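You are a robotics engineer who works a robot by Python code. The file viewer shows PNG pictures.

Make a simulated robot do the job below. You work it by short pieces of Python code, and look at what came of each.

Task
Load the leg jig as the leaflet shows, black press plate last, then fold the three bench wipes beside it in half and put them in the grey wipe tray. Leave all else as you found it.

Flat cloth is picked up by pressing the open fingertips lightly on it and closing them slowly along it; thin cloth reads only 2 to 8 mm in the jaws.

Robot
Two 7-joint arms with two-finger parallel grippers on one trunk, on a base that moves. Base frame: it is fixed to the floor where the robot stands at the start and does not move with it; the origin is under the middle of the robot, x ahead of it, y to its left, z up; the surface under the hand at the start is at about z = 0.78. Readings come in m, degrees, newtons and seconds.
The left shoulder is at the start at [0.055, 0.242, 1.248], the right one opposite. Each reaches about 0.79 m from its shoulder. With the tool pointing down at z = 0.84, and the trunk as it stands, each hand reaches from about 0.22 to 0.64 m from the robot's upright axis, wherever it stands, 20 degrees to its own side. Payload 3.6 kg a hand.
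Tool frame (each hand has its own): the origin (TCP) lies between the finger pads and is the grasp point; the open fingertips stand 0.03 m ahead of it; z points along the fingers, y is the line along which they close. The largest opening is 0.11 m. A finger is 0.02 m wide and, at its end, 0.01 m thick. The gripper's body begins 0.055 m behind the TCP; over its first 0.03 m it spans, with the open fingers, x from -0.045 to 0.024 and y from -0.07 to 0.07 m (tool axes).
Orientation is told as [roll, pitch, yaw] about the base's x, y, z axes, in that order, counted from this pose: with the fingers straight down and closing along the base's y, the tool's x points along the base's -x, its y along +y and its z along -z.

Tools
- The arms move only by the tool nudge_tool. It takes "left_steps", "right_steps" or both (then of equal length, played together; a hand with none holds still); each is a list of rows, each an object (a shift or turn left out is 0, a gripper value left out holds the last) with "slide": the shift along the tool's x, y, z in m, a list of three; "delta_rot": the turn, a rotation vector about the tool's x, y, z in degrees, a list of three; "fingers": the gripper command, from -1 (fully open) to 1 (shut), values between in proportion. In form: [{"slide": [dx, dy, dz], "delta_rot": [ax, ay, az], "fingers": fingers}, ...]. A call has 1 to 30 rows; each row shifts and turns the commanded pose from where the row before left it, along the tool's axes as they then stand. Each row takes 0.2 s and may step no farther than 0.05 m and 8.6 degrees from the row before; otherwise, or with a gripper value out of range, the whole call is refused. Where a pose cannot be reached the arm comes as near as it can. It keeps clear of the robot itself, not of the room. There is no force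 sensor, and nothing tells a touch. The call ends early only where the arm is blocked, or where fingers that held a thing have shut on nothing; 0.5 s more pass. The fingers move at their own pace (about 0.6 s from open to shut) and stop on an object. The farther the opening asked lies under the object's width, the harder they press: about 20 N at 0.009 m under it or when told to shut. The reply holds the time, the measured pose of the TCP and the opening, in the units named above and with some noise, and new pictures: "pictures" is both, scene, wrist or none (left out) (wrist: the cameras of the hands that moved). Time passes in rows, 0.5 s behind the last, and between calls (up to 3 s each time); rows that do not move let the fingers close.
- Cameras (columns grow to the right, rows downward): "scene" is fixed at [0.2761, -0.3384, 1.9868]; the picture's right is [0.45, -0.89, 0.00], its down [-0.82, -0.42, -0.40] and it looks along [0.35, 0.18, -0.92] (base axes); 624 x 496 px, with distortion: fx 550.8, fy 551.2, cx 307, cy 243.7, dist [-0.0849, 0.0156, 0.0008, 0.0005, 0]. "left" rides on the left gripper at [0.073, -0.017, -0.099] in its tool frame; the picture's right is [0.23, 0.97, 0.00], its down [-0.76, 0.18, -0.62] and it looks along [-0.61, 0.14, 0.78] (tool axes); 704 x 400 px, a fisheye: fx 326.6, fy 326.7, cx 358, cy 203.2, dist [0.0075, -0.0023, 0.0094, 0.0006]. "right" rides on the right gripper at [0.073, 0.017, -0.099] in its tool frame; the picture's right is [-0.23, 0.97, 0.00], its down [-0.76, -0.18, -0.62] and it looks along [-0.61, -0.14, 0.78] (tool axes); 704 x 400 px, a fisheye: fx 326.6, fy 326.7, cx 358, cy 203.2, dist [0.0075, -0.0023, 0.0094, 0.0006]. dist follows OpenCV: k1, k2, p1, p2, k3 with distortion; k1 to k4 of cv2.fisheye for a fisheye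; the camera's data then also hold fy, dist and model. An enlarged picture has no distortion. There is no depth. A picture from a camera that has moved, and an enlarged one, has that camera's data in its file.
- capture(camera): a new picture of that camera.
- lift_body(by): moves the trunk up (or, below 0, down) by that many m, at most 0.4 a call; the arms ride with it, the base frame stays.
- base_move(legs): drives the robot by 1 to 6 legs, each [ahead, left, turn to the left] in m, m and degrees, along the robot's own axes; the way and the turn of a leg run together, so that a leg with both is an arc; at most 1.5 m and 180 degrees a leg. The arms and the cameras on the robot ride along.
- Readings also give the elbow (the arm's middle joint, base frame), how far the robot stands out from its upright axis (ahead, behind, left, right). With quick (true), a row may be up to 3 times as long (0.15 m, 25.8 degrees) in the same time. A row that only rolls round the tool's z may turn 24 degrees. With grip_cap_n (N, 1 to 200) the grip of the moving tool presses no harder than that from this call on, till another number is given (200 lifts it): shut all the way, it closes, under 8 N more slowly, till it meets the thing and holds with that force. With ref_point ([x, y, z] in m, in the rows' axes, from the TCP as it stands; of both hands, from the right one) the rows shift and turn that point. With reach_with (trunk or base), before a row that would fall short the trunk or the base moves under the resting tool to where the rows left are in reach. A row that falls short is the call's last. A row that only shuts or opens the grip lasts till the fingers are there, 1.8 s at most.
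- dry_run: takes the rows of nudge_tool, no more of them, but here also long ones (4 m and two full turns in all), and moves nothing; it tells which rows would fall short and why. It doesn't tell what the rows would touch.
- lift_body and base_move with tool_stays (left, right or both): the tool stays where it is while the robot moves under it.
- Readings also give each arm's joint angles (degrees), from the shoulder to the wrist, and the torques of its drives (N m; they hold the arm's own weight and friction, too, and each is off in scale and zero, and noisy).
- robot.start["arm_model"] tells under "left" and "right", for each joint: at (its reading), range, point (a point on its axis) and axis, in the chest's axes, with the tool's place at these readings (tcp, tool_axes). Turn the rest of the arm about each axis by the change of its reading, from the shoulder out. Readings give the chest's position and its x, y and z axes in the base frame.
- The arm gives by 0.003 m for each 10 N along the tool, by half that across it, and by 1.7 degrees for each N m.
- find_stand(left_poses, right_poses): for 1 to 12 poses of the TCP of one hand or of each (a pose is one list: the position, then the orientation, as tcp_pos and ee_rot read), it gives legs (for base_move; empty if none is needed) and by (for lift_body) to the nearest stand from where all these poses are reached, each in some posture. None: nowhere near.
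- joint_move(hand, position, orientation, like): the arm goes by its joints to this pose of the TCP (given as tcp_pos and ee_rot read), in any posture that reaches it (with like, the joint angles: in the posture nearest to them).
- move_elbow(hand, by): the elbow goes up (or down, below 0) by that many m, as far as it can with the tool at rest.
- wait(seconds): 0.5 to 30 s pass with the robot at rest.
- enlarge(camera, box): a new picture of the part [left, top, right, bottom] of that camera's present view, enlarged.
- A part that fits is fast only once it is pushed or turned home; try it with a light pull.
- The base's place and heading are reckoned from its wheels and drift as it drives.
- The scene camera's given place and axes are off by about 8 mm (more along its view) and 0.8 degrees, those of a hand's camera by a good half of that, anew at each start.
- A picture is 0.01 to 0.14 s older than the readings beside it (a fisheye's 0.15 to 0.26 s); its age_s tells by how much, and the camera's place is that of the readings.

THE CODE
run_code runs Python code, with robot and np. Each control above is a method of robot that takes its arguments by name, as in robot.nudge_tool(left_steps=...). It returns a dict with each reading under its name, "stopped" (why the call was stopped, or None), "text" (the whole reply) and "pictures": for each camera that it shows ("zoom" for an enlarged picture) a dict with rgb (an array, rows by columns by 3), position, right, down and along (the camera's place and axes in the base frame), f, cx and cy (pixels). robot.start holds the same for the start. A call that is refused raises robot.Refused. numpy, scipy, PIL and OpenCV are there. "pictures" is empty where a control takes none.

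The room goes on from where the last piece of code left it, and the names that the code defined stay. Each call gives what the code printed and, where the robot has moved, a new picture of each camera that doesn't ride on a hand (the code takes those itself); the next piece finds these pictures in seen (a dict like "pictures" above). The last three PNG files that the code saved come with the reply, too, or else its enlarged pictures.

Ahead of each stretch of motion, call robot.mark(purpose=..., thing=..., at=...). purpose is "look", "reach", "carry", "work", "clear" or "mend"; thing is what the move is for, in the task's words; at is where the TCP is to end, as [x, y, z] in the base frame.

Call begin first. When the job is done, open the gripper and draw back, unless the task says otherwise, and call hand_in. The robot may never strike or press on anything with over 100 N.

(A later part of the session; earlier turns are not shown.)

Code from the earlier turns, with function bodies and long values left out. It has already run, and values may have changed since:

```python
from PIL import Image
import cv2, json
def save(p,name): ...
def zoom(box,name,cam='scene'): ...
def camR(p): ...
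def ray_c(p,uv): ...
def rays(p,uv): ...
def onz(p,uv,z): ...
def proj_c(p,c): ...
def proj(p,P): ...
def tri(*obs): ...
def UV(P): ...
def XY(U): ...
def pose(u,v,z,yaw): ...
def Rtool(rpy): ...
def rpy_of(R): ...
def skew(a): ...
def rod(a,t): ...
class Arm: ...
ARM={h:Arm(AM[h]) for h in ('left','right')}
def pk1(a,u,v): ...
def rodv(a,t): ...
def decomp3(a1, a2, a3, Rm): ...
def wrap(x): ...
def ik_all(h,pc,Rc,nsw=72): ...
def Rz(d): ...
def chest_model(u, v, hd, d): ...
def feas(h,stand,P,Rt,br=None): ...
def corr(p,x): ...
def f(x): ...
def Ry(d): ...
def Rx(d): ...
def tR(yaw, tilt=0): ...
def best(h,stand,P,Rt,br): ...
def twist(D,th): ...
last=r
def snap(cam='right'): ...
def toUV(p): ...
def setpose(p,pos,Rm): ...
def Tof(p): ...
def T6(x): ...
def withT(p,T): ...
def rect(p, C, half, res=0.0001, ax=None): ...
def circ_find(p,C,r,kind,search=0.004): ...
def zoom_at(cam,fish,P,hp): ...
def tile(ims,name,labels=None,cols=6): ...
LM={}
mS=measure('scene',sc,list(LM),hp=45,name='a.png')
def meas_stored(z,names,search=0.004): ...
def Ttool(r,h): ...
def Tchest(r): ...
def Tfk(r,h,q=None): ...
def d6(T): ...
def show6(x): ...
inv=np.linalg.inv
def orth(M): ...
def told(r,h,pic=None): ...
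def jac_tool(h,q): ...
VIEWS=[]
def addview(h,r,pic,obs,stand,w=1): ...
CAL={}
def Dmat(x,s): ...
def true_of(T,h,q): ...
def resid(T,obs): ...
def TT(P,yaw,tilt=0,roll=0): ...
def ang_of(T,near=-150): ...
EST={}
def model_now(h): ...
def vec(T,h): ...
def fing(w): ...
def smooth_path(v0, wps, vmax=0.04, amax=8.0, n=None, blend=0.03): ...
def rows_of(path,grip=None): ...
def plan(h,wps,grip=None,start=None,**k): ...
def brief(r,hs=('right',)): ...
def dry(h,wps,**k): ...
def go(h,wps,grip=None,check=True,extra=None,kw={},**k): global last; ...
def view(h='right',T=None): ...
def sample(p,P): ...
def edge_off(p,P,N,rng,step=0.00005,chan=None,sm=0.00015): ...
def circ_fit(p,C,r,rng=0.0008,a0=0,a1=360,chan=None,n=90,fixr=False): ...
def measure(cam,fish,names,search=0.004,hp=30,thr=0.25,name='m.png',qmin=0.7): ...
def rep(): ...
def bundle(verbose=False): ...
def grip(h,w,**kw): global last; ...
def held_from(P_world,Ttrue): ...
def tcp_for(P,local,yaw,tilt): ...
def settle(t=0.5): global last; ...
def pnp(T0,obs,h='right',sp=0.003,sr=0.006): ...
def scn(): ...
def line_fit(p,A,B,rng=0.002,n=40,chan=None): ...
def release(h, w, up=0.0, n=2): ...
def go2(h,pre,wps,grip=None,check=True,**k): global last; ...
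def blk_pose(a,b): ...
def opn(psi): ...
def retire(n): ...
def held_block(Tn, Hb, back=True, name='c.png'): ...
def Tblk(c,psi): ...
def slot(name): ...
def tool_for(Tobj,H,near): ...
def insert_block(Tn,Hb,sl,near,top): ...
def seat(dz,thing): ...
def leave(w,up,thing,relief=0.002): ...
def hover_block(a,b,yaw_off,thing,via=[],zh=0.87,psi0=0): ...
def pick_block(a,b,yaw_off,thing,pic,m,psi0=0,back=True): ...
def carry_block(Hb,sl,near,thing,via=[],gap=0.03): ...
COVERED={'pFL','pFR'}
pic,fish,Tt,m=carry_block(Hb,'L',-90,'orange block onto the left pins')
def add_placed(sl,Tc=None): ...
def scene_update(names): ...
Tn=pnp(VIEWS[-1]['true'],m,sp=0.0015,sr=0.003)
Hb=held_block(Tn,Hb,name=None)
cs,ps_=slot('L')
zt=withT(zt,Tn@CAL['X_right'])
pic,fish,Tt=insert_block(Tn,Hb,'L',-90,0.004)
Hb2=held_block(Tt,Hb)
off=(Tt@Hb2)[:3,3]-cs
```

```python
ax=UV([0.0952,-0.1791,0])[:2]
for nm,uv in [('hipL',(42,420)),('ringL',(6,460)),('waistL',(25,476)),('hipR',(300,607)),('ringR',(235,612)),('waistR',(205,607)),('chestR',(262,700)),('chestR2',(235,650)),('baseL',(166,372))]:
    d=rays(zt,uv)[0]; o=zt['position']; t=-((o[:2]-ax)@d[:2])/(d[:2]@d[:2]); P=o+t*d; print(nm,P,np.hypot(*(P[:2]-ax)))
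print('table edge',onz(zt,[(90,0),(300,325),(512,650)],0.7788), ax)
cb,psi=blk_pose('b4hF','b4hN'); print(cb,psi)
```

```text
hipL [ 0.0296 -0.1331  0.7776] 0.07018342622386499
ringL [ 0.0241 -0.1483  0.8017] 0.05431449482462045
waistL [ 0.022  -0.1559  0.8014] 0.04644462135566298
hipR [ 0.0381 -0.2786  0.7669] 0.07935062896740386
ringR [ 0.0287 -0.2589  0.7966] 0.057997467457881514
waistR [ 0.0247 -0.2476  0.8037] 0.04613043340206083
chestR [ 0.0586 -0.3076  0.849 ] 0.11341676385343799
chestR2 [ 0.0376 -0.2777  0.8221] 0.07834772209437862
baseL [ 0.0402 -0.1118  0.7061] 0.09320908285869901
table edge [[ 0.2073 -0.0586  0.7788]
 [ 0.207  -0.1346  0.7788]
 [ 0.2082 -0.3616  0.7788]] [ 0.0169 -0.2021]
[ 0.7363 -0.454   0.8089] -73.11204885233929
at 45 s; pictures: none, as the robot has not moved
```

```python
leave(0.076,0.032,'orange block on the left pins'); COVERED|={'pLF','pLN'}; add_placed('L')
G=cb+0.003*opn(psi)+[0,0,0.008]
robot.mark(purpose='reach',thing='orange block for the near pins',at=[float(x) for x in XY(G)])
go('right',[(0.37,-0.285,0.88,-89,0),(0.62,-0.405,0.88,-77,0)],blend=0.04)
last=robot.lift_body(by=-0.14,tool_stays='both'); print(last['text'])
dry('right',[(G[0],G[1],0.87,psi,0),(*G,psi,0)])
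```

```text
stopped=None | right [ 0.3363 -0.2704  0.8627] ang [-89.9   0.3   0.2] w=0.0757 q=[94.8, 24.1, -132.1, 123.0, -135.4, 66.1, 9.3] elbow=[ 0.42 -0.49  1.23] tq=[12.52, -0.52, 5.17, 1.64, 0.02, -0.01, 0.09] chest z 1.2505
stopped=None | right [ 0.62   -0.4048  0.8804] ang [-77.2  -0.6  -0.1] w=0.0757 q=[91.7, 33.7, -121.1, 64.1, -95.7, 68.9, -84.6] elbow=[ 0.4  -0.54  1.22] tq=[18.09, 1.14, 4.69, -2.0, -0.11, -0.21, 0.11] chest z 1.2503
clock: 51.6
left_tcp_pos: [0.4618, 0.2394, 1.014]
left_ee_rot: [0.2, 0.3, 33.3]
left_gripper_width: 0.11
left_joint angles: [103.2, 31.4, -72.3, 92.9, 144.1, -138.4, 115.2]
left_joint torques: [15.08, 0.31, 8.29, -0.7, 0.06, 0.14, -0.24]
left_elbow: [0.2081, 0.3461, 1.116]
right_tcp_pos: [0.7297, -0.1302, 0.8816]
right_ee_rot: [0.2, 0.3, -54.2]
right_gripper_width: 0.0757
right_joint angles: [120.6, 46.3, -122.8, 90.2, -101.1, 83.2, -78.8]
right_joint torques: [14.92, -2.42, 6.52, -1.84, 0.06, -0.14, 0.0]
right_elbow: [0.6131, -0.3822, 1.1621]
trunk travel left (down, up): [-0.223, 0.54]
robot x, y, heading: [0.095, -0.1789, 32.9]
stands out: [0.62, 0.28, 0.45, 0.53]
chest position: [0.1627, -0.1357, 1.1105]
chest axes: [[0.8192, 0.5274, -0.2254], [-0.5413, 0.8408, 0.0001], [0.1896, 0.1219, 0.9743]]
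7 every row is in reach
at 52 s; pictures: scene
```

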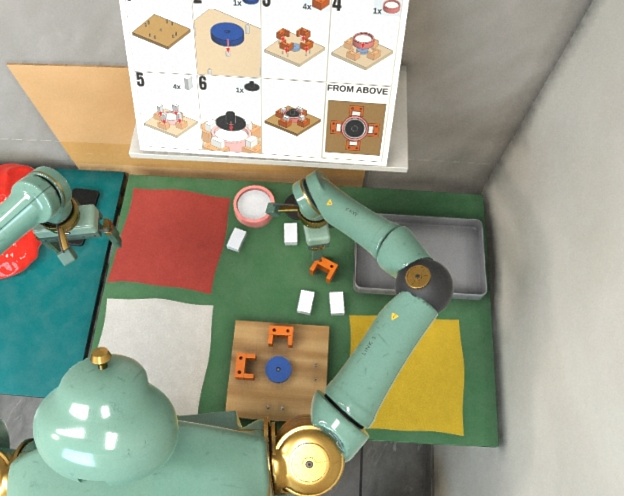

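```python
pic,fish,Tt=view(); save(pic,'a.png')
zw=withT(zoom([400,0,704,400],'b.png','right'),Tof(fish))
zsh=withT(zoom([300,50,500,230],'c.png'),CAL['Tsc'])
```

```text
at 52 s; pictures: a.png, b.png, c.png
```

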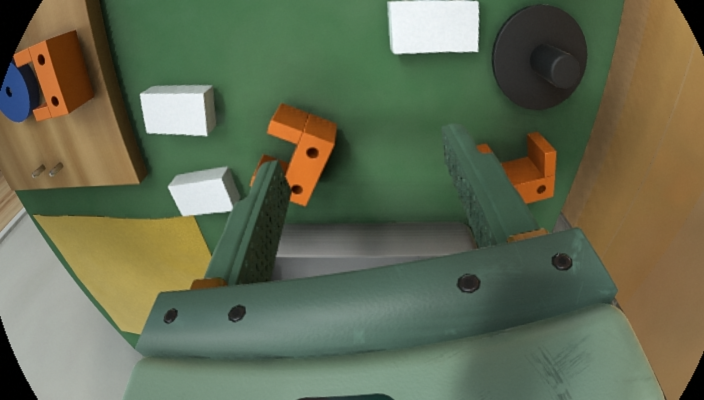

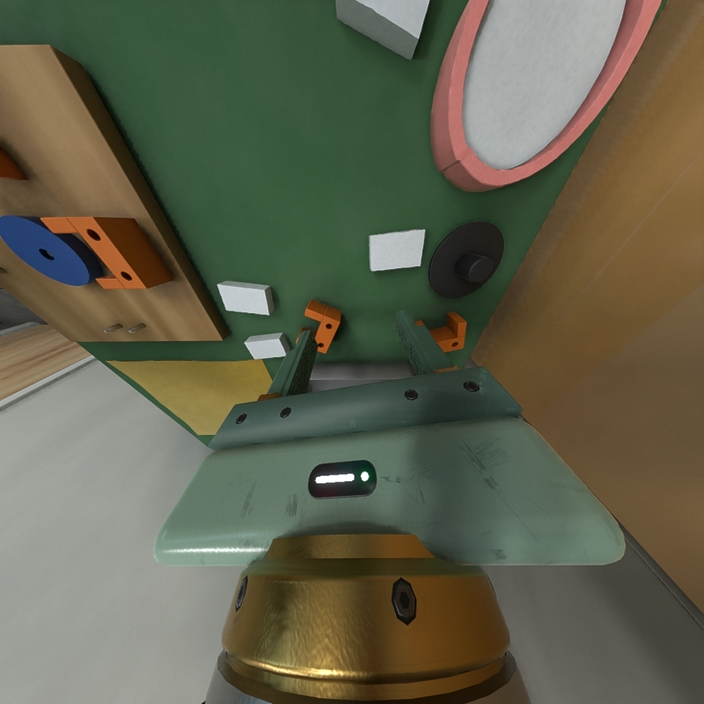

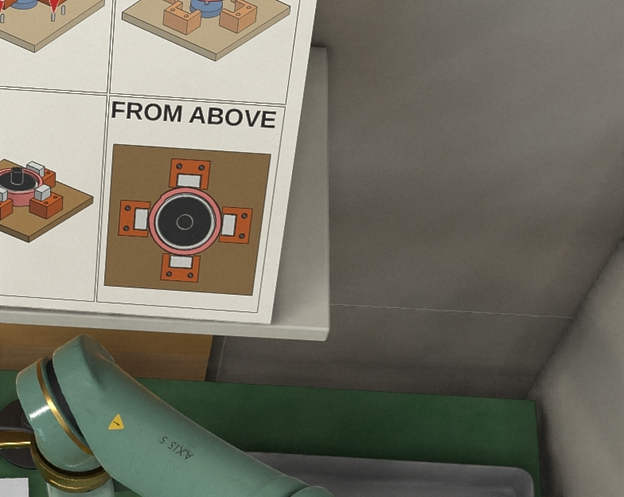

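```python
def hdir(p,uvs):
    d=rays(p,uvs); return p['position'][:2],d[:,:2]/np.linalg.norm(d[:,:2],axis=1,keepdims=True),d
o1,h1,_=hdir(zsh,[(213,338),(206,380)]); o2,h2,_=hdir(zw,[(625,530),(703,620)]); print(o1,h1,o2,h2)
t=np.linalg.solve(np.c_[h1.mean(0),-h2.mean(0)],o2-o1); print('panel edge',o1+t[0]*h1.mean(0))
o,hc,_=hdir(zsh,[(528,392),(622,238)]); print(hc,[o+hc[0]*(vw-o[1])/hc[0][1] for vw in (-0.84,-0.87)])
for uw in (0.82,0.86,0.9,0.95):
    d=rays(zsh,(325,46))[0]; P=zsh['position']+d*(uw-zsh['position'][0])/d[0]; print(uw,'shelf back corner',P,'front top',onz(zsh,(329,326),P[2]))
# the shelf's side edge runs along u: same v at both ends
zw2=withT(zoom([560,150,704,400],'b.png','right'),Tof(fish))
pl,fl,Tl=view('left'); zw3=withT(zoom([0,250,300,400],'c.png','left'),Tof(fl))
```

```text
[ 0.1236 -0.4195] [[ 0.9901 -0.1403]
 [ 0.9899 -0.1418]] [ 0.6182 -0.3282] [[ 0.7457 -0.6662]
 [ 0.7431 -0.6692]]
panel edge [ 0.8327 -0.5205]
[[ 0.8679 -0.4968]
 [ 0.8679 -0.4967]] [array([ 0.8582, -0.84  ]), array([ 0.9106, -0.87  ])]
0.82 shelf back corner [ 0.82   -0.5544  1.2117] front top [ 0.6046 -0.5557  1.2117]
0.86 shelf back corner [ 0.86   -0.5621  1.1671] front top [ 0.6322 -0.5635  1.1671]
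0.9 shelf back corner [ 0.9    -0.5699  1.1225] front top [ 0.6599 -0.5713  1.1225]
0.95 shelf back corner [ 0.95   -0.5796  1.0668] front top [ 0.6944 -0.5811  1.0668]
at 52 s; pictures: b.png, c.png
```

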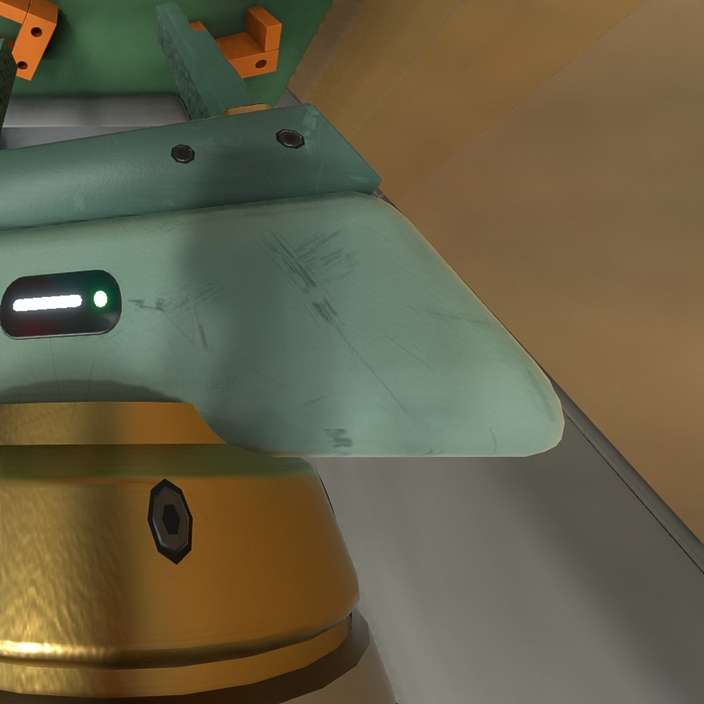

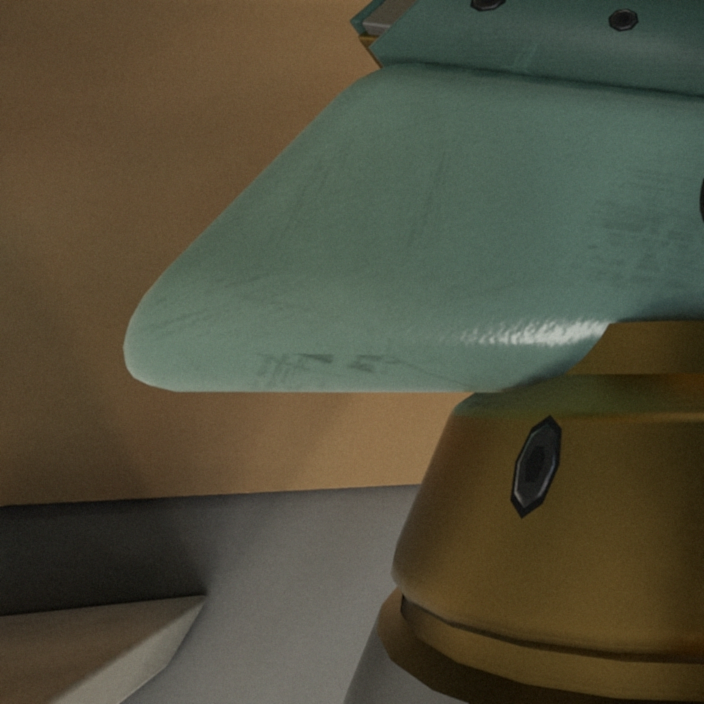

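```python
zw4=withT(zoom([0,330,420,400],'b.png','left'),Tof(fl))
zs5=withT(zoom([0,40,200,190],'c.png'),CAL['Tsc'])
for uw in (0.833,0.845,0.86):
    for nm,uv in (('under back-left',(205,597)),('under back edge',(0,615)),('panel top',(10,505))):
        d=rays(zw3,uv)[0]; print(uw,nm,zw3['position']+d*(uw-zw3['position'][0])/d[0])
```

```text
0.833 under back-left [ 0.833  -0.0801  1.174 ]
0.833 under back edge [ 0.833  -0.1425  1.1732]
0.833 panel top [ 0.833  -0.1676  1.1491]
0.845 under back-left [ 0.845  -0.0831  1.1757]
0.845 under back edge [ 0.845  -0.1474  1.175 ]
0.845 panel top [ 0.845  -0.1733  1.1501]
0.86 under back-left [ 0.86   -0.0868  1.1779]
0.86 under back edge [ 0.86   -0.1535  1.1771]
0.86 panel top [ 0.86   -0.1805  1.1513]
at 52 s; pictures: b.png, c.png
```

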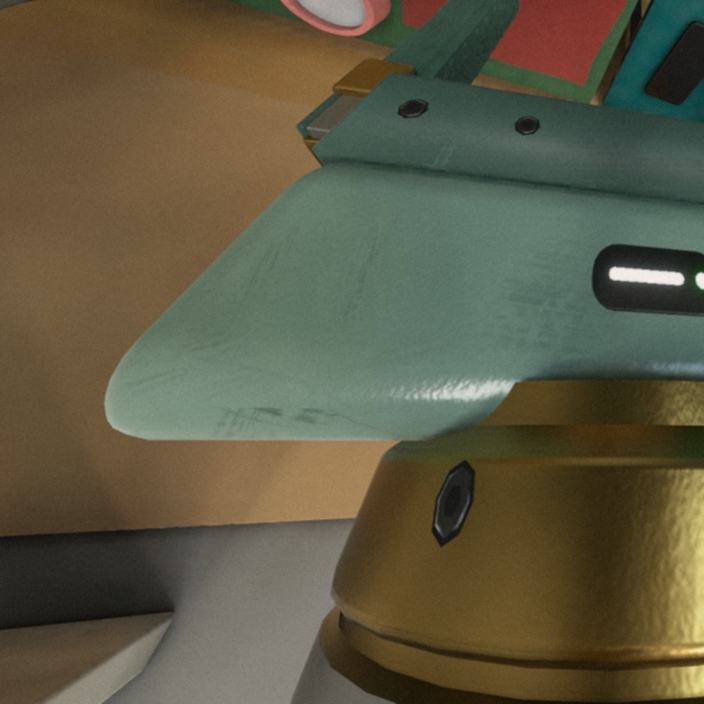

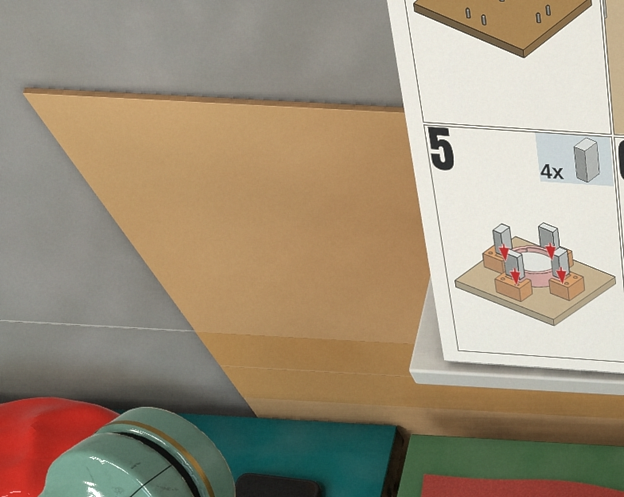

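```python
for uw in (0.81,0.82,0.833):
    d=rays(zs5,(300,106))[0]; print(uw,'panel top front (scene)',zs5['position']+d*(uw-zs5['position'][0])/d[0])
for zz in (1.175,1.195): print(zz,'front-left top',onz(zs5,(411,371),zz),'front-left bottom',onz(zs5,(415,382),zz),'front-right top',onz(zsh,(329,326),zz),'bottom',onz(zsh,(327,340),zz))
# wrist housing: size from the scene picture
zwr=withT(zoom([270,160,390,260],'a.png'),CAL['Tsc'])
q=last['right_joint angles']; p_,R_,pts,axs=ARM['right'].fk(q,True); Tc=Tchest(last); pts=pts@Tc[:3,:3].T+Tc[:3,3]; axs=axs@Tc[:3,:3].T; print(pts,axs)
im=zwr['rgb'].copy()
for i in (3,4,5,6):
    a=proj(zwr,[pts[i]-0.06*axs[i],pts[i],pts[i]+0.06*axs[i]]).astype(int); cv2.line(im,tuple(a[0]),tuple(a[2]),(255,0,0),1); cv2.circle(im,tuple(a[1]),3,(255,255,0),-1); cv2.putText(im,str(i+1),tuple(a[2]),0,0.5,(255,0,0))
Image.fromarray(im).save('a.png'); print(zwr['f'])
```

```text
0.81 panel top front (scene) [0.81   0.0293 1.1787]
0.82 panel top front (scene) [0.82   0.0358 1.1669]
0.833 panel top front (scene) [0.833  0.0443 1.1516]
1.175 front-left top [ 0.6229 -0.0774  1.175 ] front-left bottom [ 0.6156 -0.0812  1.175 ] front-right top [ 0.6273 -0.5621  1.175 ] bottom [ 0.617  -0.5608  1.175 ]
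1.195 front-left top [ 0.6106 -0.0858  1.195 ] front-left bottom [ 0.6035 -0.0895  1.195 ] front-right top [ 0.6149 -0.5586  1.195 ] bottom [ 0.6048 -0.5573  1.195 ]
[[ 0.1435 -0.3569  1.1063]
 [ 0.1549 -0.424   1.1063]
 [ 0.2269 -0.4805  1.1258]
 [ 0.4135 -0.592   1.1618]
 [ 0.4944 -0.5451  1.1371]
 [ 0.6185 -0.4084  1.0719]
 [ 0.6186 -0.4081  1.0169]] [[ 0.1663 -0.9861 -0.0001]
 [ 0.2982  0.0504 -0.9532]
 [ 0.7695 -0.6035  0.2089]
 [ 0.0552  0.3887  0.9197]
 [ 0.6336  0.6983 -0.3332]
 [-0.348   0.7952 -0.4965]
 [ 0.0027  0.0058 -1.    ]]
2726.3
at 52 s; pictures: a.png
```

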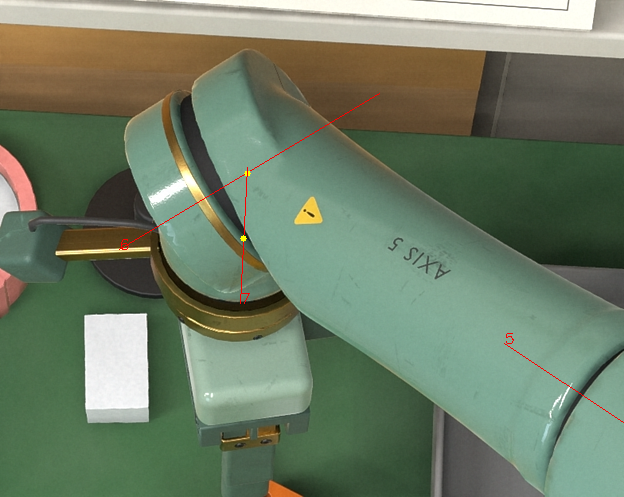

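```python
pic,fish,Tt,m=hover_block('b4hF','b4hN',0,'orange block for the near pins',zh=0.866,psi0=-73)
```

```text
stopped=None | right [ 0.7353 -0.4503  0.8664] ang [-73.   -0.2   0.2] w=0.0757 q=[108.5, 30.2, -120.7, 42.2, -91.8, 89.5, -116.2] elbow=[ 0.45 -0.51  1.12] tq=[19.14, -0.46, 4.39, -2.75, -0.06, -0.18, 0.11] chest z 1.1106
{'b3hL': [0.07, -1.17], 'b3hR': [0.06, -1.11], 'b4hF': [-0.27, -1.26], 'b4hN': [-0.21, -1.17]}
at 54 s; pictures: scene, a.png, b.png
```

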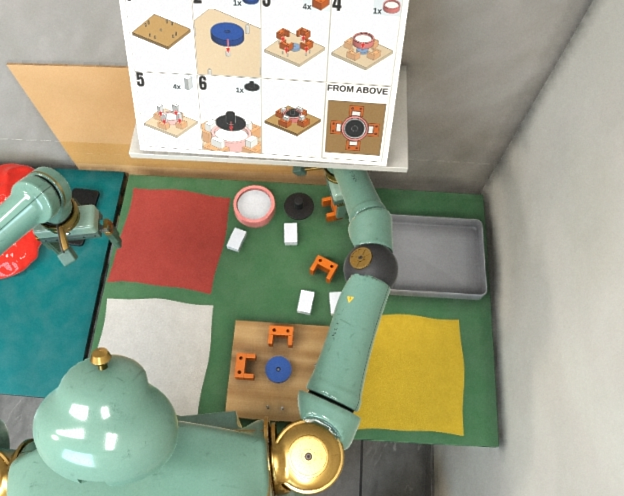

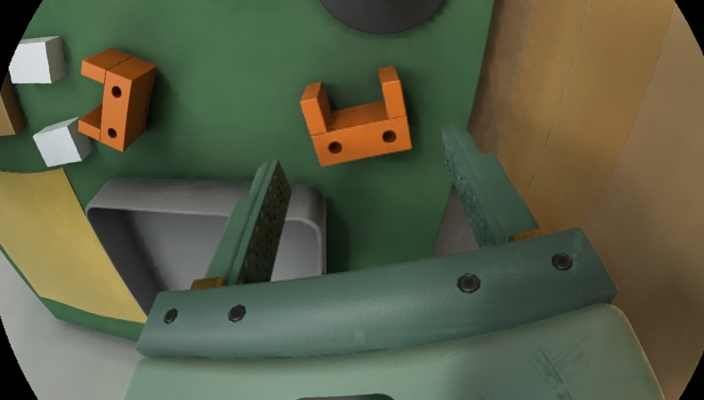

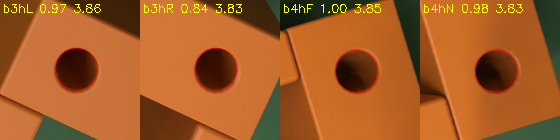

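```python
Hb,Tt=pick_block('b4hF','b4hN',0,'orange block for the near pins',pic,m,psi0=-73,back=False)
cs,ps_=slot('N'); W=tool_for(Tblk(cs+[0,0,0.0165+0.03],ps_),Hb,-180); v=vec(model_now('right'),'right'); print(W)
robot.mark(purpose='carry',thing='orange block onto the near pins',at=[float(x) for x in XY(W[:3]-[0,0,0.0465])])
go('right',[(v[0],v[1],0.872,*v[3:]),(0.55,-0.41,0.876,-115,0)],blend=0.03)
last=robot.lift_body(by=0.14,tool_stays='both'); brief(last,('right','left'))
dry('right',[W,W-[0,0,0.05,0,0,0]])
```

```text
Xr mm [-2.59 -1.01 -2.8 ] deg [0.31 0.31 0.04] q [-0.05  0.25 -0.06 -0.07  0.25 -0.08 -0.1 ] D [0.0003 0.0009 0.0051] B [-0.0004 -0.0012  0.0001  0.0041  0.0038]
e mm [ 0.52  0.28 -0.16] deg [ 0.01  0.02 -0.  ] true [ 0.7352 -0.4502  0.8663] {'b3hL': [0.01, -0.01], 'b3hR': [-0.0, 0.01], 'b4hF': [-0.01, -0.01], 'b4hN': [0.0, 0.01]}
stopped=None | right [ 0.7356 -0.4526  0.8169] ang [-73.2   0.3  -0.1] w=0.0757 q=[101.8, 27.8, -119.4, 36.6, -90.9, 85.3, -116.8] elbow=[ 0.46 -0.5   1.09] tq=[19.37, 0.7, 3.32, -2.73, -0.06, -0.2, 0.1] chest z 1.1106
stopped=None | right [ 0.735  -0.4528  0.8171] ang [-73.2   0.3  -0.1] w=0.0517 q=[101.9, 28.0, -119.5, 36.9, -91.0, 85.3, -116.6] elbow=[ 0.46 -0.5   1.09] tq=[19.08, 0.38, 3.5, -2.81, -0.05, -0.19, 0.1] chest z 1.1106
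 hole r 3.85 q 1.00 hole r 3.84 q 0.93 d mm [ 0.96 -0.74 -0.25] deg [ 0.    0.   -0.09]
 bottom inner edge -0.009749362104889005 -0.00970362857827249 1.0
[   0.2587   -0.3477    0.8776 -179.8456    0.2663   -0.0739]
stopped=None | right [ 0.5495 -0.4097  0.8757] ang [-115.2    0.2   -0.2] w=0.0517 q=[123.5, 55.1, -123.8, 109.3, -108.6, 83.9, -29.7] elbow=[ 0.38 -0.63  1.16] tq=[13.37, -2.7, 7.06, -1.6, 0.06, -0.04, 0.02] chest z 1.1102
stopped=None | right [ 0.5499 -0.4107  0.8746] ang [-115.1    0.2   -0.2] w=0.0517 q=[95.5, 43.1, -124.8, 87.2, -105.8, 64.9, -29.4] elbow=[ 0.38 -0.58  1.23] tq=[16.05, 0.58, 6.31, -0.59, 0.01, -0.04, 0.01] | left [0.518  0.0408 1.015 ] ang [10.2 -0.2  0.1] w=0.1100 q=[74.6, 25.5, -64.7, 82.0, 114.8, -128.7, 96.6] elbow=[0.28 0.2  1.15] tq=[17.19, 1.08, 7.82, 1.44, 0.19, 0.04, -0.13] chest z 1.2483
12 every row is in reach
at 61 s; pictures: scene, 374_zoom.png
```

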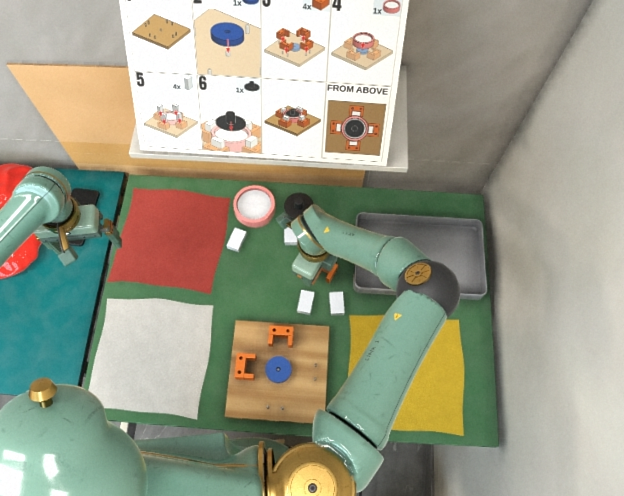

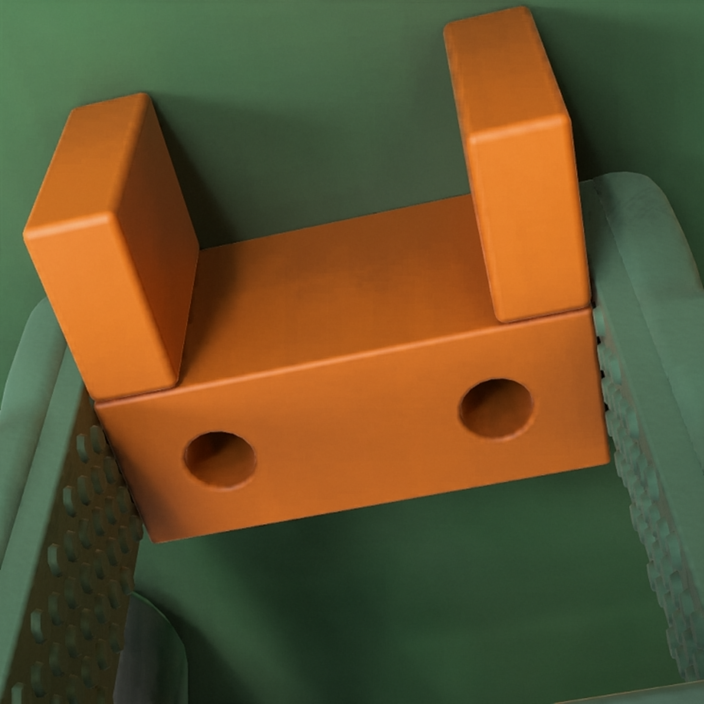

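```python
ms=scene_update(['jLa','jLb'])
go('right',[W],blend=0.03)
settle(); pic,fish,Tt=view(); save(pic,'a.png')
def vis_names(): return [n for n in LM if n[0] in 'bj' or (n[0]=='p' and n!='pC' and n not in COVERED)]
m=measure('right',fish,vis_names(),search=0.004,name='b.png'); print(resid(Tof(fish),m))
```

```text
scene {'jLa': [0.19, -0.37], 'jLb': [0.1, -0.36]}
stopped=None | right [ 0.2578 -0.3495  0.8779] ang [-179.4    0.4   -0.1] w=0.0517 q=[77.5, 47.5, -122.6, 143.1, -161.8, 89.3, 88.3] elbow=[ 0.35 -0.61  1.16] tq=[9.12, 1.43, 3.88, 3.8, 0.07, -0.2, -0.01] chest z 1.2498
{'pNL': [-0.16, -0.48], 'pNR': [-0.11, -0.44], 'pRN': [-0.16, -0.33], 'jD': [-0.2, -0.26], 'jLa': [-0.43, -0.01], 'jLb': [-0.24, 0.09]}
at 64 s; pictures: scene, c.png, a.png, b.png
```

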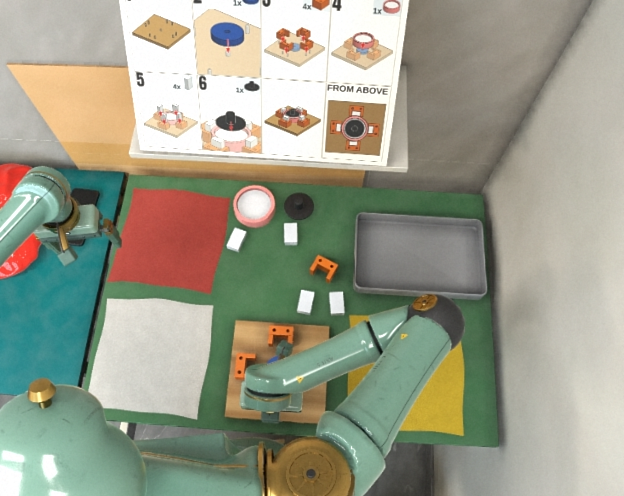

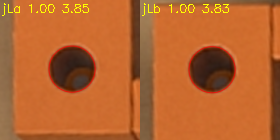

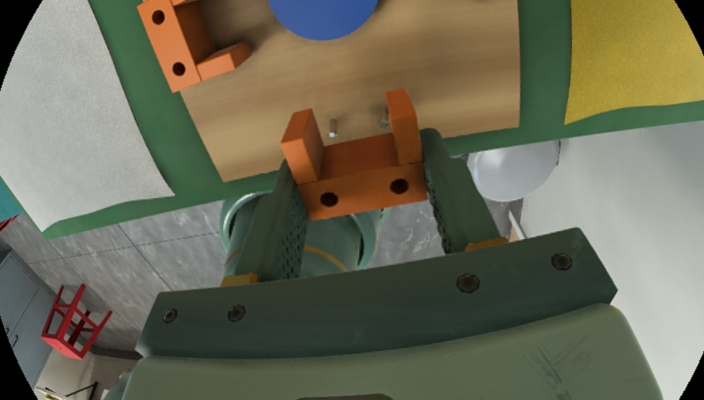

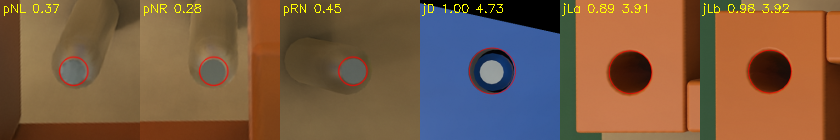

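```python
addview('right',last,pic,m,1); bundle(); rep()
Tn=pnp(VIEWS[-1]['true'],m,sp=0.0015,sr=0.003); Hb=held_block(Tn,Hb,back=False,name=None)
cs,ps_=slot('N'); print('block now',(Tn@Hb)[:3,3],'slot',cs,ps_)
pic,fish,Tt=insert_block(Tn,Hb,'N',-180,0.004); save(pic,'a.png')
Hb2=held_block(Tt,Hb,back=False); off=(Tt@Hb2)[:3,3]-cs; print('block now',off)
if off[2]<0.0055:
    seat(off[2]+0.002,'orange block onto the near pins'); print('block now',(model_now('right')@Hb2)[:3,3]-cs)
```

```text
Xr mm [-2.66 -1.05 -2.8 ] deg [0.29 0.32 0.04] q [-0.06  0.25 -0.07 -0.08  0.25 -0.08 -0.1 ] D [0.0004 0.0011 0.0046] B [-0.0004 -0.0013  0.0002  0.0041  0.0037]
e mm [ 0.19 -0.25 -0.08] deg [-0.02 -0.01  0.01] true [ 0.2581 -0.35    0.8776] {'pNL': [-0.01, -0.04], 'pNR': [0.02, -0.02], 'pRN': [-0.03, 0.01], 'jD': [-0.0, 0.04], 'jLa': [-0.0, 0.0], 'jLb': [0.03, 0.01]}
pnp d mm [ 0.02 -0.04 -0.02] deg [-0.03 -0.01 -0.  ] sd [0.11 0.13 0.1 ] max res 0.037
 hole r 3.91 q 0.92 hole r 3.83 q 0.76 d mm [ 0.77 -0.28 -1.06] deg [ 0.    0.   -0.07]
 bottom inner edge -0.009999999999999993 -0.009999999999999997 1.0
block now [ 0.2546 -0.3493  0.8683] slot [ 0.256  -0.3473  0.8228] -179.98730625824174
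stopped=None | right [ 0.2591 -0.3474  0.8365] ang [-179.9    0.4    0. ] w=0.0517 q=[75.7, 43.6, -127.7, 136.1, -163.5, 82.0, 93.3] elbow=[ 0.36 -0.59  1.15] tq=[9.95, 0.84, 3.9, 3.28, -0.34, -0.16, 0.1] chest z 1.2499
 hole r 3.94 q 0.87 hole r 3.83 q 0.72 d mm [ 0.07  0.01 -0.08] deg [0.   0.   0.02]
 bottom inner edge -0.010099103293325508 -0.010091008817494859 1.0
block now [-0.0005 -0.      0.0041]
stopped=None | right [ 0.2589 -0.3474  0.8312] ang [-180.     0.2   -0.1] w=0.0517 q=[76.3, 42.6, -129.4, 135.2, -163.8, 80.3, 95.0] elbow=[ 0.36 -0.59  1.15] tq=[8.6, 1.6, 3.22, 2.57, -0.52, -0.33, 0.06] chest z 1.2501
went down mm 5.400559030625973 of 6.128130369462801 [8.97, 1.37, 3.55, 2.62, -0.34, -0.17, 0.07]
block now [-0.0007  0.0007 -0.001 ]
at 68 s; pictures: scene, a.png, c.png
```

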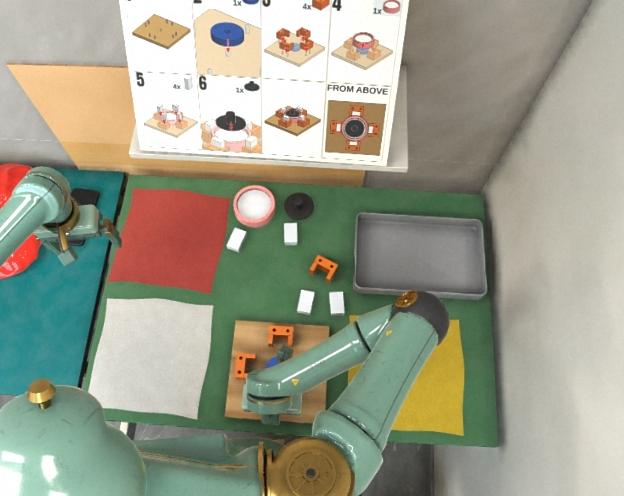

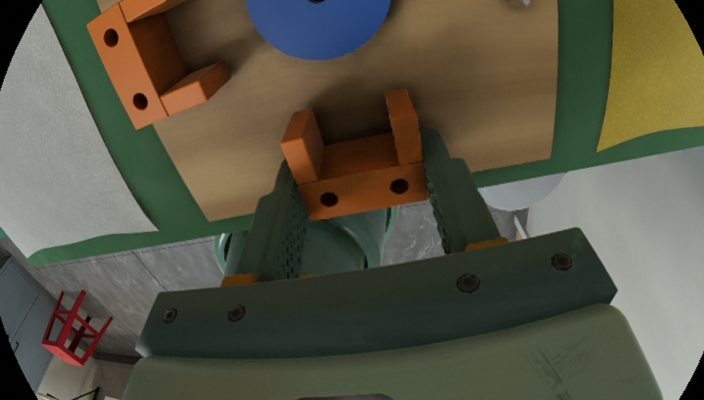

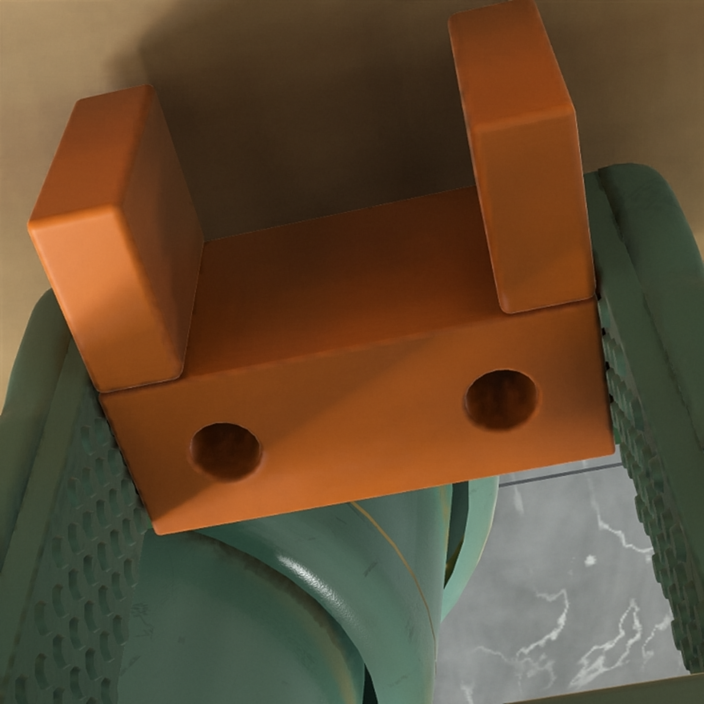

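```python
leave(0.076,0.032,'orange block on the near pins',relief=0.001); COVERED|={'pNL','pNR'}; add_placed('N')
pic,fish,Tt,m=hover_block('b3hL','b3hR',-180,'orange block for the right pins',via=[(0.30,-0.357,0.878,-183,0)],psi0=-25)
ms=scene_update(['jNa','jNb'])
```

```text
stopped=None | right [ 0.2595 -0.3472  0.8627] ang [-180.     0.3   -0.1] w=0.0757 q=[80.1, 44.3, -128.1, 140.5, -161.5, 83.9, 93.8] elbow=[ 0.36 -0.59  1.17] tq=[8.17, 0.36, 3.48, 3.4, -0.03, -0.16, 0.02] chest z 1.25
stopped=None | right [ 0.5816 -0.4361  0.8721] ang [-205.2    0.1   -0.4] w=0.0757 q=[88.6, 44.5, -114.5, 77.6, -107.9, 70.2, 49.1] elbow=[ 0.38 -0.59  1.21] tq=[15.38, 0.16, 5.97, -0.97, -0.06, -0.22, 0.07] chest z 1.2489
{'b3hL': [-0.37, 0.29], 'b3hR': [-0.43, 0.27]}
scene {'jNa': [0.84, -0.14], 'jNb': [0.83, -0.16]}
at 73 s; pictures: scene, a.png, b.png, c.png
```

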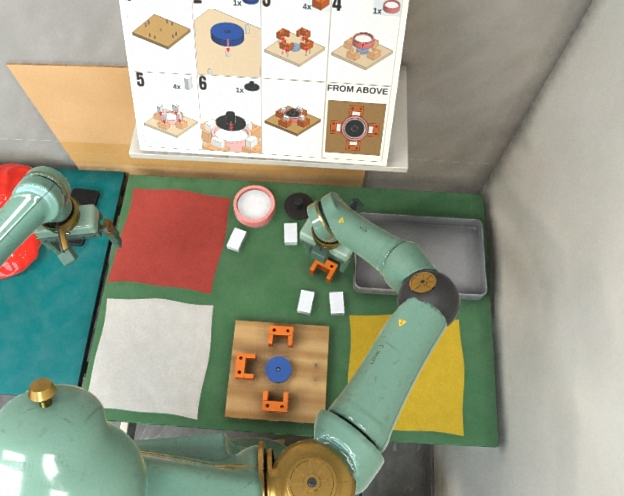

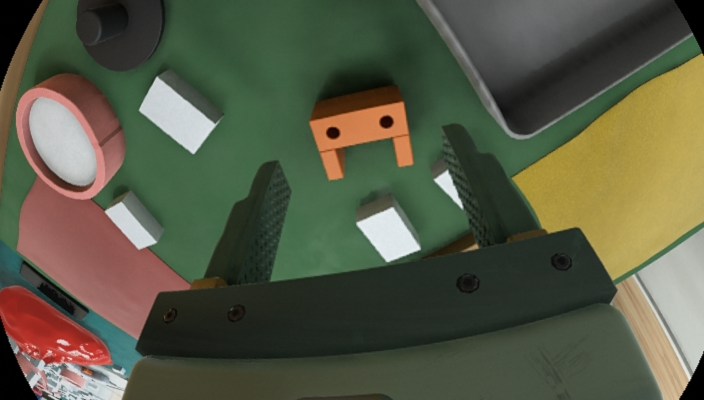

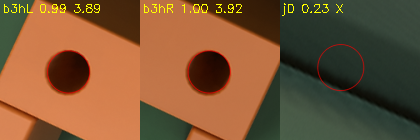

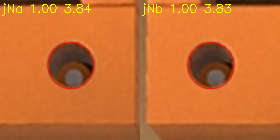

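```python
Tn=pnp(Tt,m,sp=0.0007,sr=0.002); pic,fish,_=view(T=Tn)
ztr=withT(zoom([420,0,620,150],'a.png','right'),Tof(fish))
zrg=withT(zoom([10,65,135,205],'b.png','right'),Tof(fish))
zrs=withT(zoom([228,180,322,240],'c.png'),CAL['Tsc'])
```

```text
pnp d mm [0.37 0.07 0.22] deg [ 0.01  0.01 -0.02] sd [0.22 0.13 0.39] max res 0.013
at 73 s; pictures: a.png, b.png, c.png
```

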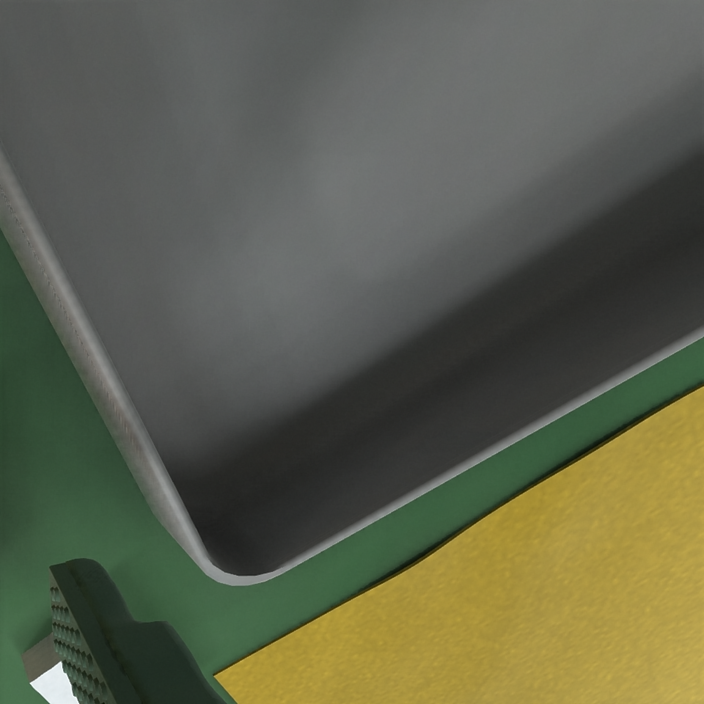

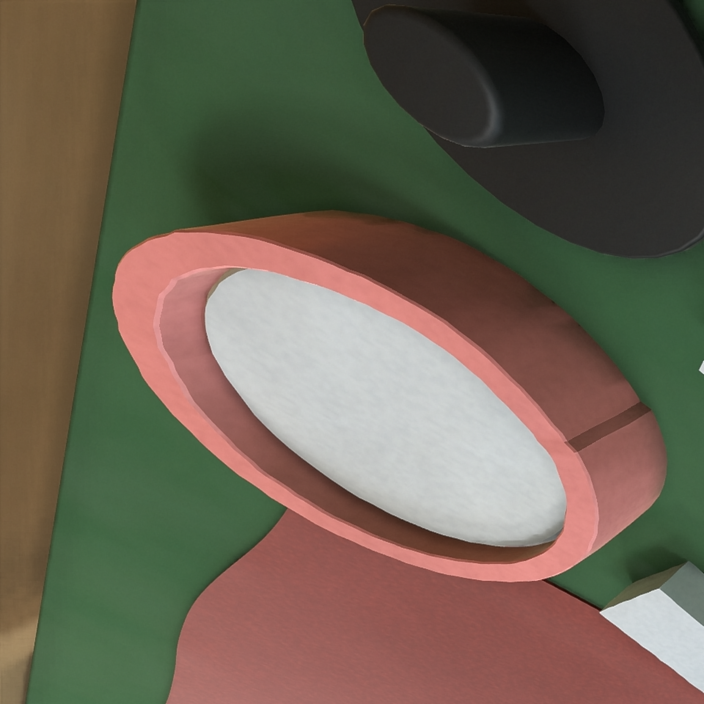

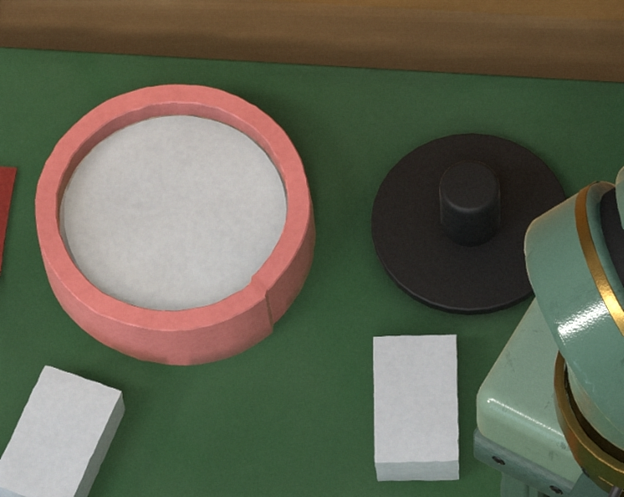

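```python
ZT=0.7788
ztz=withT(zt_ if 'zt_' in globals() else zoom([340,195,500,315],'c.png'),CAL['Tsc'])
print('seam top',tri((zrs,(267,286)),(zrg,(572,447))),'seam bottom',tri((zrs,(271,331)),(zrg,(645,407))))
print('knob top',tri((zrs,(470,185)),(zrg,(430,76))))
def circ3(P):
    A=np.c_[2*P[:,:2],np.ones(len(P))]; x=np.linalg.lstsq(A,(P[:,:2]**2).sum(1),rcond=None)[0]; return x[:2],np.sqrt(x[2]+x[:2]@x[:2])
for zz in (0.80,0.805,0.81):
    print(zz,'white',circ3(onz(zrs,[(63,212),(175,115),(90,143),(260,145),(286,205)],zz)),circ3(onz(zrg,[(205,315),(240,393),(330,476),(430,528),(510,547)],zz)))
for zz in (0.812,0.814,0.816):
    print(zz,'outer',circ3(onz(zrs,[(36,205),(175,85),(70,123),(280,125),(308,200),(160,330)],zz)),circ3(onz(zrg,[(113,290),(180,232),(150,378),(300,505),(440,570),(530,580),(340,265)],zz)))
    print(zz,'inner',circ3(onz(zrs,[(57,210),(175,102),(286,205),(165,310)],zz)))
for zz in (0.781,0.783,0.785): print(zz,'plate',circ3(onz(zrs,[(373,220),(470,133),(400,160),(540,160),(410,290)],zz)),circ3(onz(zrg,[(356,10),(470,180),(560,238),(640,256)],zz)))
for zz in (0.81,0.82,0.83):
    print(zz,'tray near rim',onz(ztr,[(300,572),(700,337)],zz)[:,:2].ravel(),onz(ztz,[(90,373),(250,383)],zz)[:,:2].ravel(),'left rim',onz(ztr,[(8,165),(200,545)],zz)[:,:2].ravel(),onz(ztz,[(60,200),(56,340)],zz)[:,:2].ravel())
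```

```text
seam top (array([ 0.6946, -0.2933,  0.8094]), array([0.0012, 0.0012])) seam bottom (array([ 0.693 , -0.2929,  0.7795]), array([0.0007, 0.0007]))
knob top (array([ 0.74  , -0.3632,  0.8128]), array([0.0002, 0.0002]))
0.8 white (array([ 0.7287, -0.255 ]), np.float64(0.04100668885617507)) (array([ 0.7265, -0.2569]), np.float64(0.04286322237044405))
0.805 white (array([ 0.7261, -0.2557]), np.float64(0.040834088129837985)) (array([ 0.7241, -0.2635]), np.float64(0.04161475100136264))
0.81 white (array([ 0.7236, -0.2564]), np.float64(0.04066148740350865)) (array([ 0.7217, -0.2701]), np.float64(0.04036627963226998))
0.812 outer (array([ 0.7251, -0.2558]), np.float64(0.04997059236932924)) (array([ 0.7251, -0.2611]), np.float64(0.04843650501507137))
0.812 inner (array([ 0.725 , -0.2558]), np.float64(0.041912022749705034))
0.814 outer (array([ 0.7241, -0.2561]), np.float64(0.04988560157767671)) (array([ 0.7241, -0.2639]), np.float64(0.04782977007200903))
0.814 inner (array([ 0.724 , -0.2561]), np.float64(0.041840738103597244))
0.816 outer (array([ 0.723 , -0.2563]), np.float64(0.04980061078602119)) (array([ 0.7231, -0.2666]), np.float64(0.04722303512895999))
0.816 inner (array([ 0.723 , -0.2564]), np.float64(0.04176945345747363))
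0.781 plate (array([ 0.742 , -0.3627]), np.float64(0.03629334911153138)) (array([ 0.7422, -0.3575]), np.float64(0.03554905326154416))
0.783 plate (array([ 0.741 , -0.3628]), np.float64(0.03623320631981755)) (array([ 0.7412, -0.3589]), np.float64(0.0351761535649093))
0.785 plate (array([ 0.74  , -0.3629]), np.float64(0.03617306352810563)) (array([ 0.7402, -0.3602]), np.float64(0.03480325386829281))
0.81 tray near rim [ 0.5169 -0.5229  0.5197 -0.6042] [ 0.5305 -0.5239  0.5305 -0.6174] left rim [ 0.6319 -0.5056  0.5396 -0.5056] [ 0.6397 -0.503   0.5497 -0.5034]
0.82 tray near rim [ 0.5247 -0.5205  0.5274 -0.5967] [ 0.5271 -0.523   0.5271 -0.6157] left rim [ 0.6327 -0.5042  0.5461 -0.5042] [ 0.6353 -0.5023  0.546  -0.5027]
0.83 tray near rim [ 0.5326 -0.518   0.5351 -0.5892] [ 0.5236 -0.5221  0.5236 -0.614 ] left rim [ 0.6334 -0.5028  0.5525 -0.5028] [ 0.6309 -0.5016  0.5424 -0.502 ]
at 73 s; pictures: c.png
```

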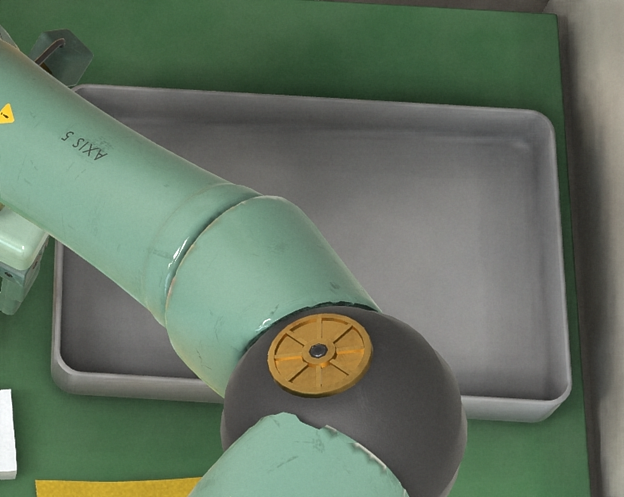

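```python
def pick_block(a,b,yaw_off,thing,pic,m,psi0=0,back=True,w=0.07):
    addview('right',last,pic,m,1); bundle(); rep(); Tn=VIEWS[-1]['true']
    cb,psi=blk_pose(a,b); psi=psi0+wrap(psi-psi0); G=cb+0.003*opn(psi)+[0,0,0.008]; EST['right']=Tn
    robot.mark(purpose='reach',thing=thing,at=[float(x) for x in XY(G)])
    go('right',[(*G,psi+yaw_off,0)],grip=w,vmax=0.02); grip('right',0.036)
    assert abs(last['right_gripper_width']-0.0517)<0.002
    settle(); pic,fish,Tt=view(); Hb=held_block(Tt,inv(Tt)@Tblk(cb,psi),back,name=None); retire(a); retire(b); return Hb,Tt
Hb,Tt=pick_block('b3hL','b3hR',-180,'orange block for the right pins',pic,m,psi0=-25)
pic,fish,Tt,m=carry_block(Hb,'R',-270,'orange block onto the right pins')
```

```text
Xr mm [-2.67 -1.06 -2.86] deg [0.29 0.32 0.04] q [-0.06  0.24 -0.07 -0.09  0.24 -0.09 -0.09] D [0.0004 0.0011 0.0045] B [-0.0004 -0.0012  0.0001  0.0041  0.0037]
e mm [0.26 0.04 0.16] deg [ 0.    0.01 -0.01] true [ 0.5814 -0.4369  0.8714] {'b3hL': [0.01, -0.0], 'b3hR': [-0.01, 0.0]}
stopped=None | right [ 0.5808 -0.4343  0.8172] ang [-205.1    0.1    0.1] w=0.0697 q=[81.1, 40.1, -113.5, 69.3, -107.2, 65.1, 48.4] elbow=[ 0.38 -0.57  1.17] tq=[16.58, 2.08, 5.36, -0.86, -0.07, -0.19, 0.1] chest z 1.2489
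stopped=None | right [ 0.5813 -0.4348  0.8172] ang [-205.1    0.     0.1] w=0.0516 q=[81.0, 40.0, -113.5, 69.1, -107.1, 65.1, 48.3] elbow=[ 0.38 -0.57  1.17] tq=[15.8, 1.69, 4.81, -0.44, 0.0, -0.21, 0.07] chest z 1.2489
 hole r 3.99 q 0.83 hole r 3.98 q 0.90 d mm [-0.25  0.46 -0.05] deg [0.   0.   0.09]
 bottom edge 0.009939395497436616 0.009982919515756744 1.0
stopped=None | right [ 0.3352 -0.4238  0.8771] ang [-270.2   -0.2    0.7] w=0.0517 q=[79.9, 66.7, -116.0, 134.1, -147.1, 79.5, 153.3] elbow=[ 0.29 -0.68  1.2 ] tq=[8.37, 1.38, 5.05, 2.25, 0.1, -0.06, 0.01] chest z 1.2498
{'pRF': [0.78, 0.27], 'pRN': [0.77, 0.2], 'jD': [0.77, 0.13], 'jNa': [0.55, 0.6]}
at 79 s; pictures: scene, a.png, b.png
```

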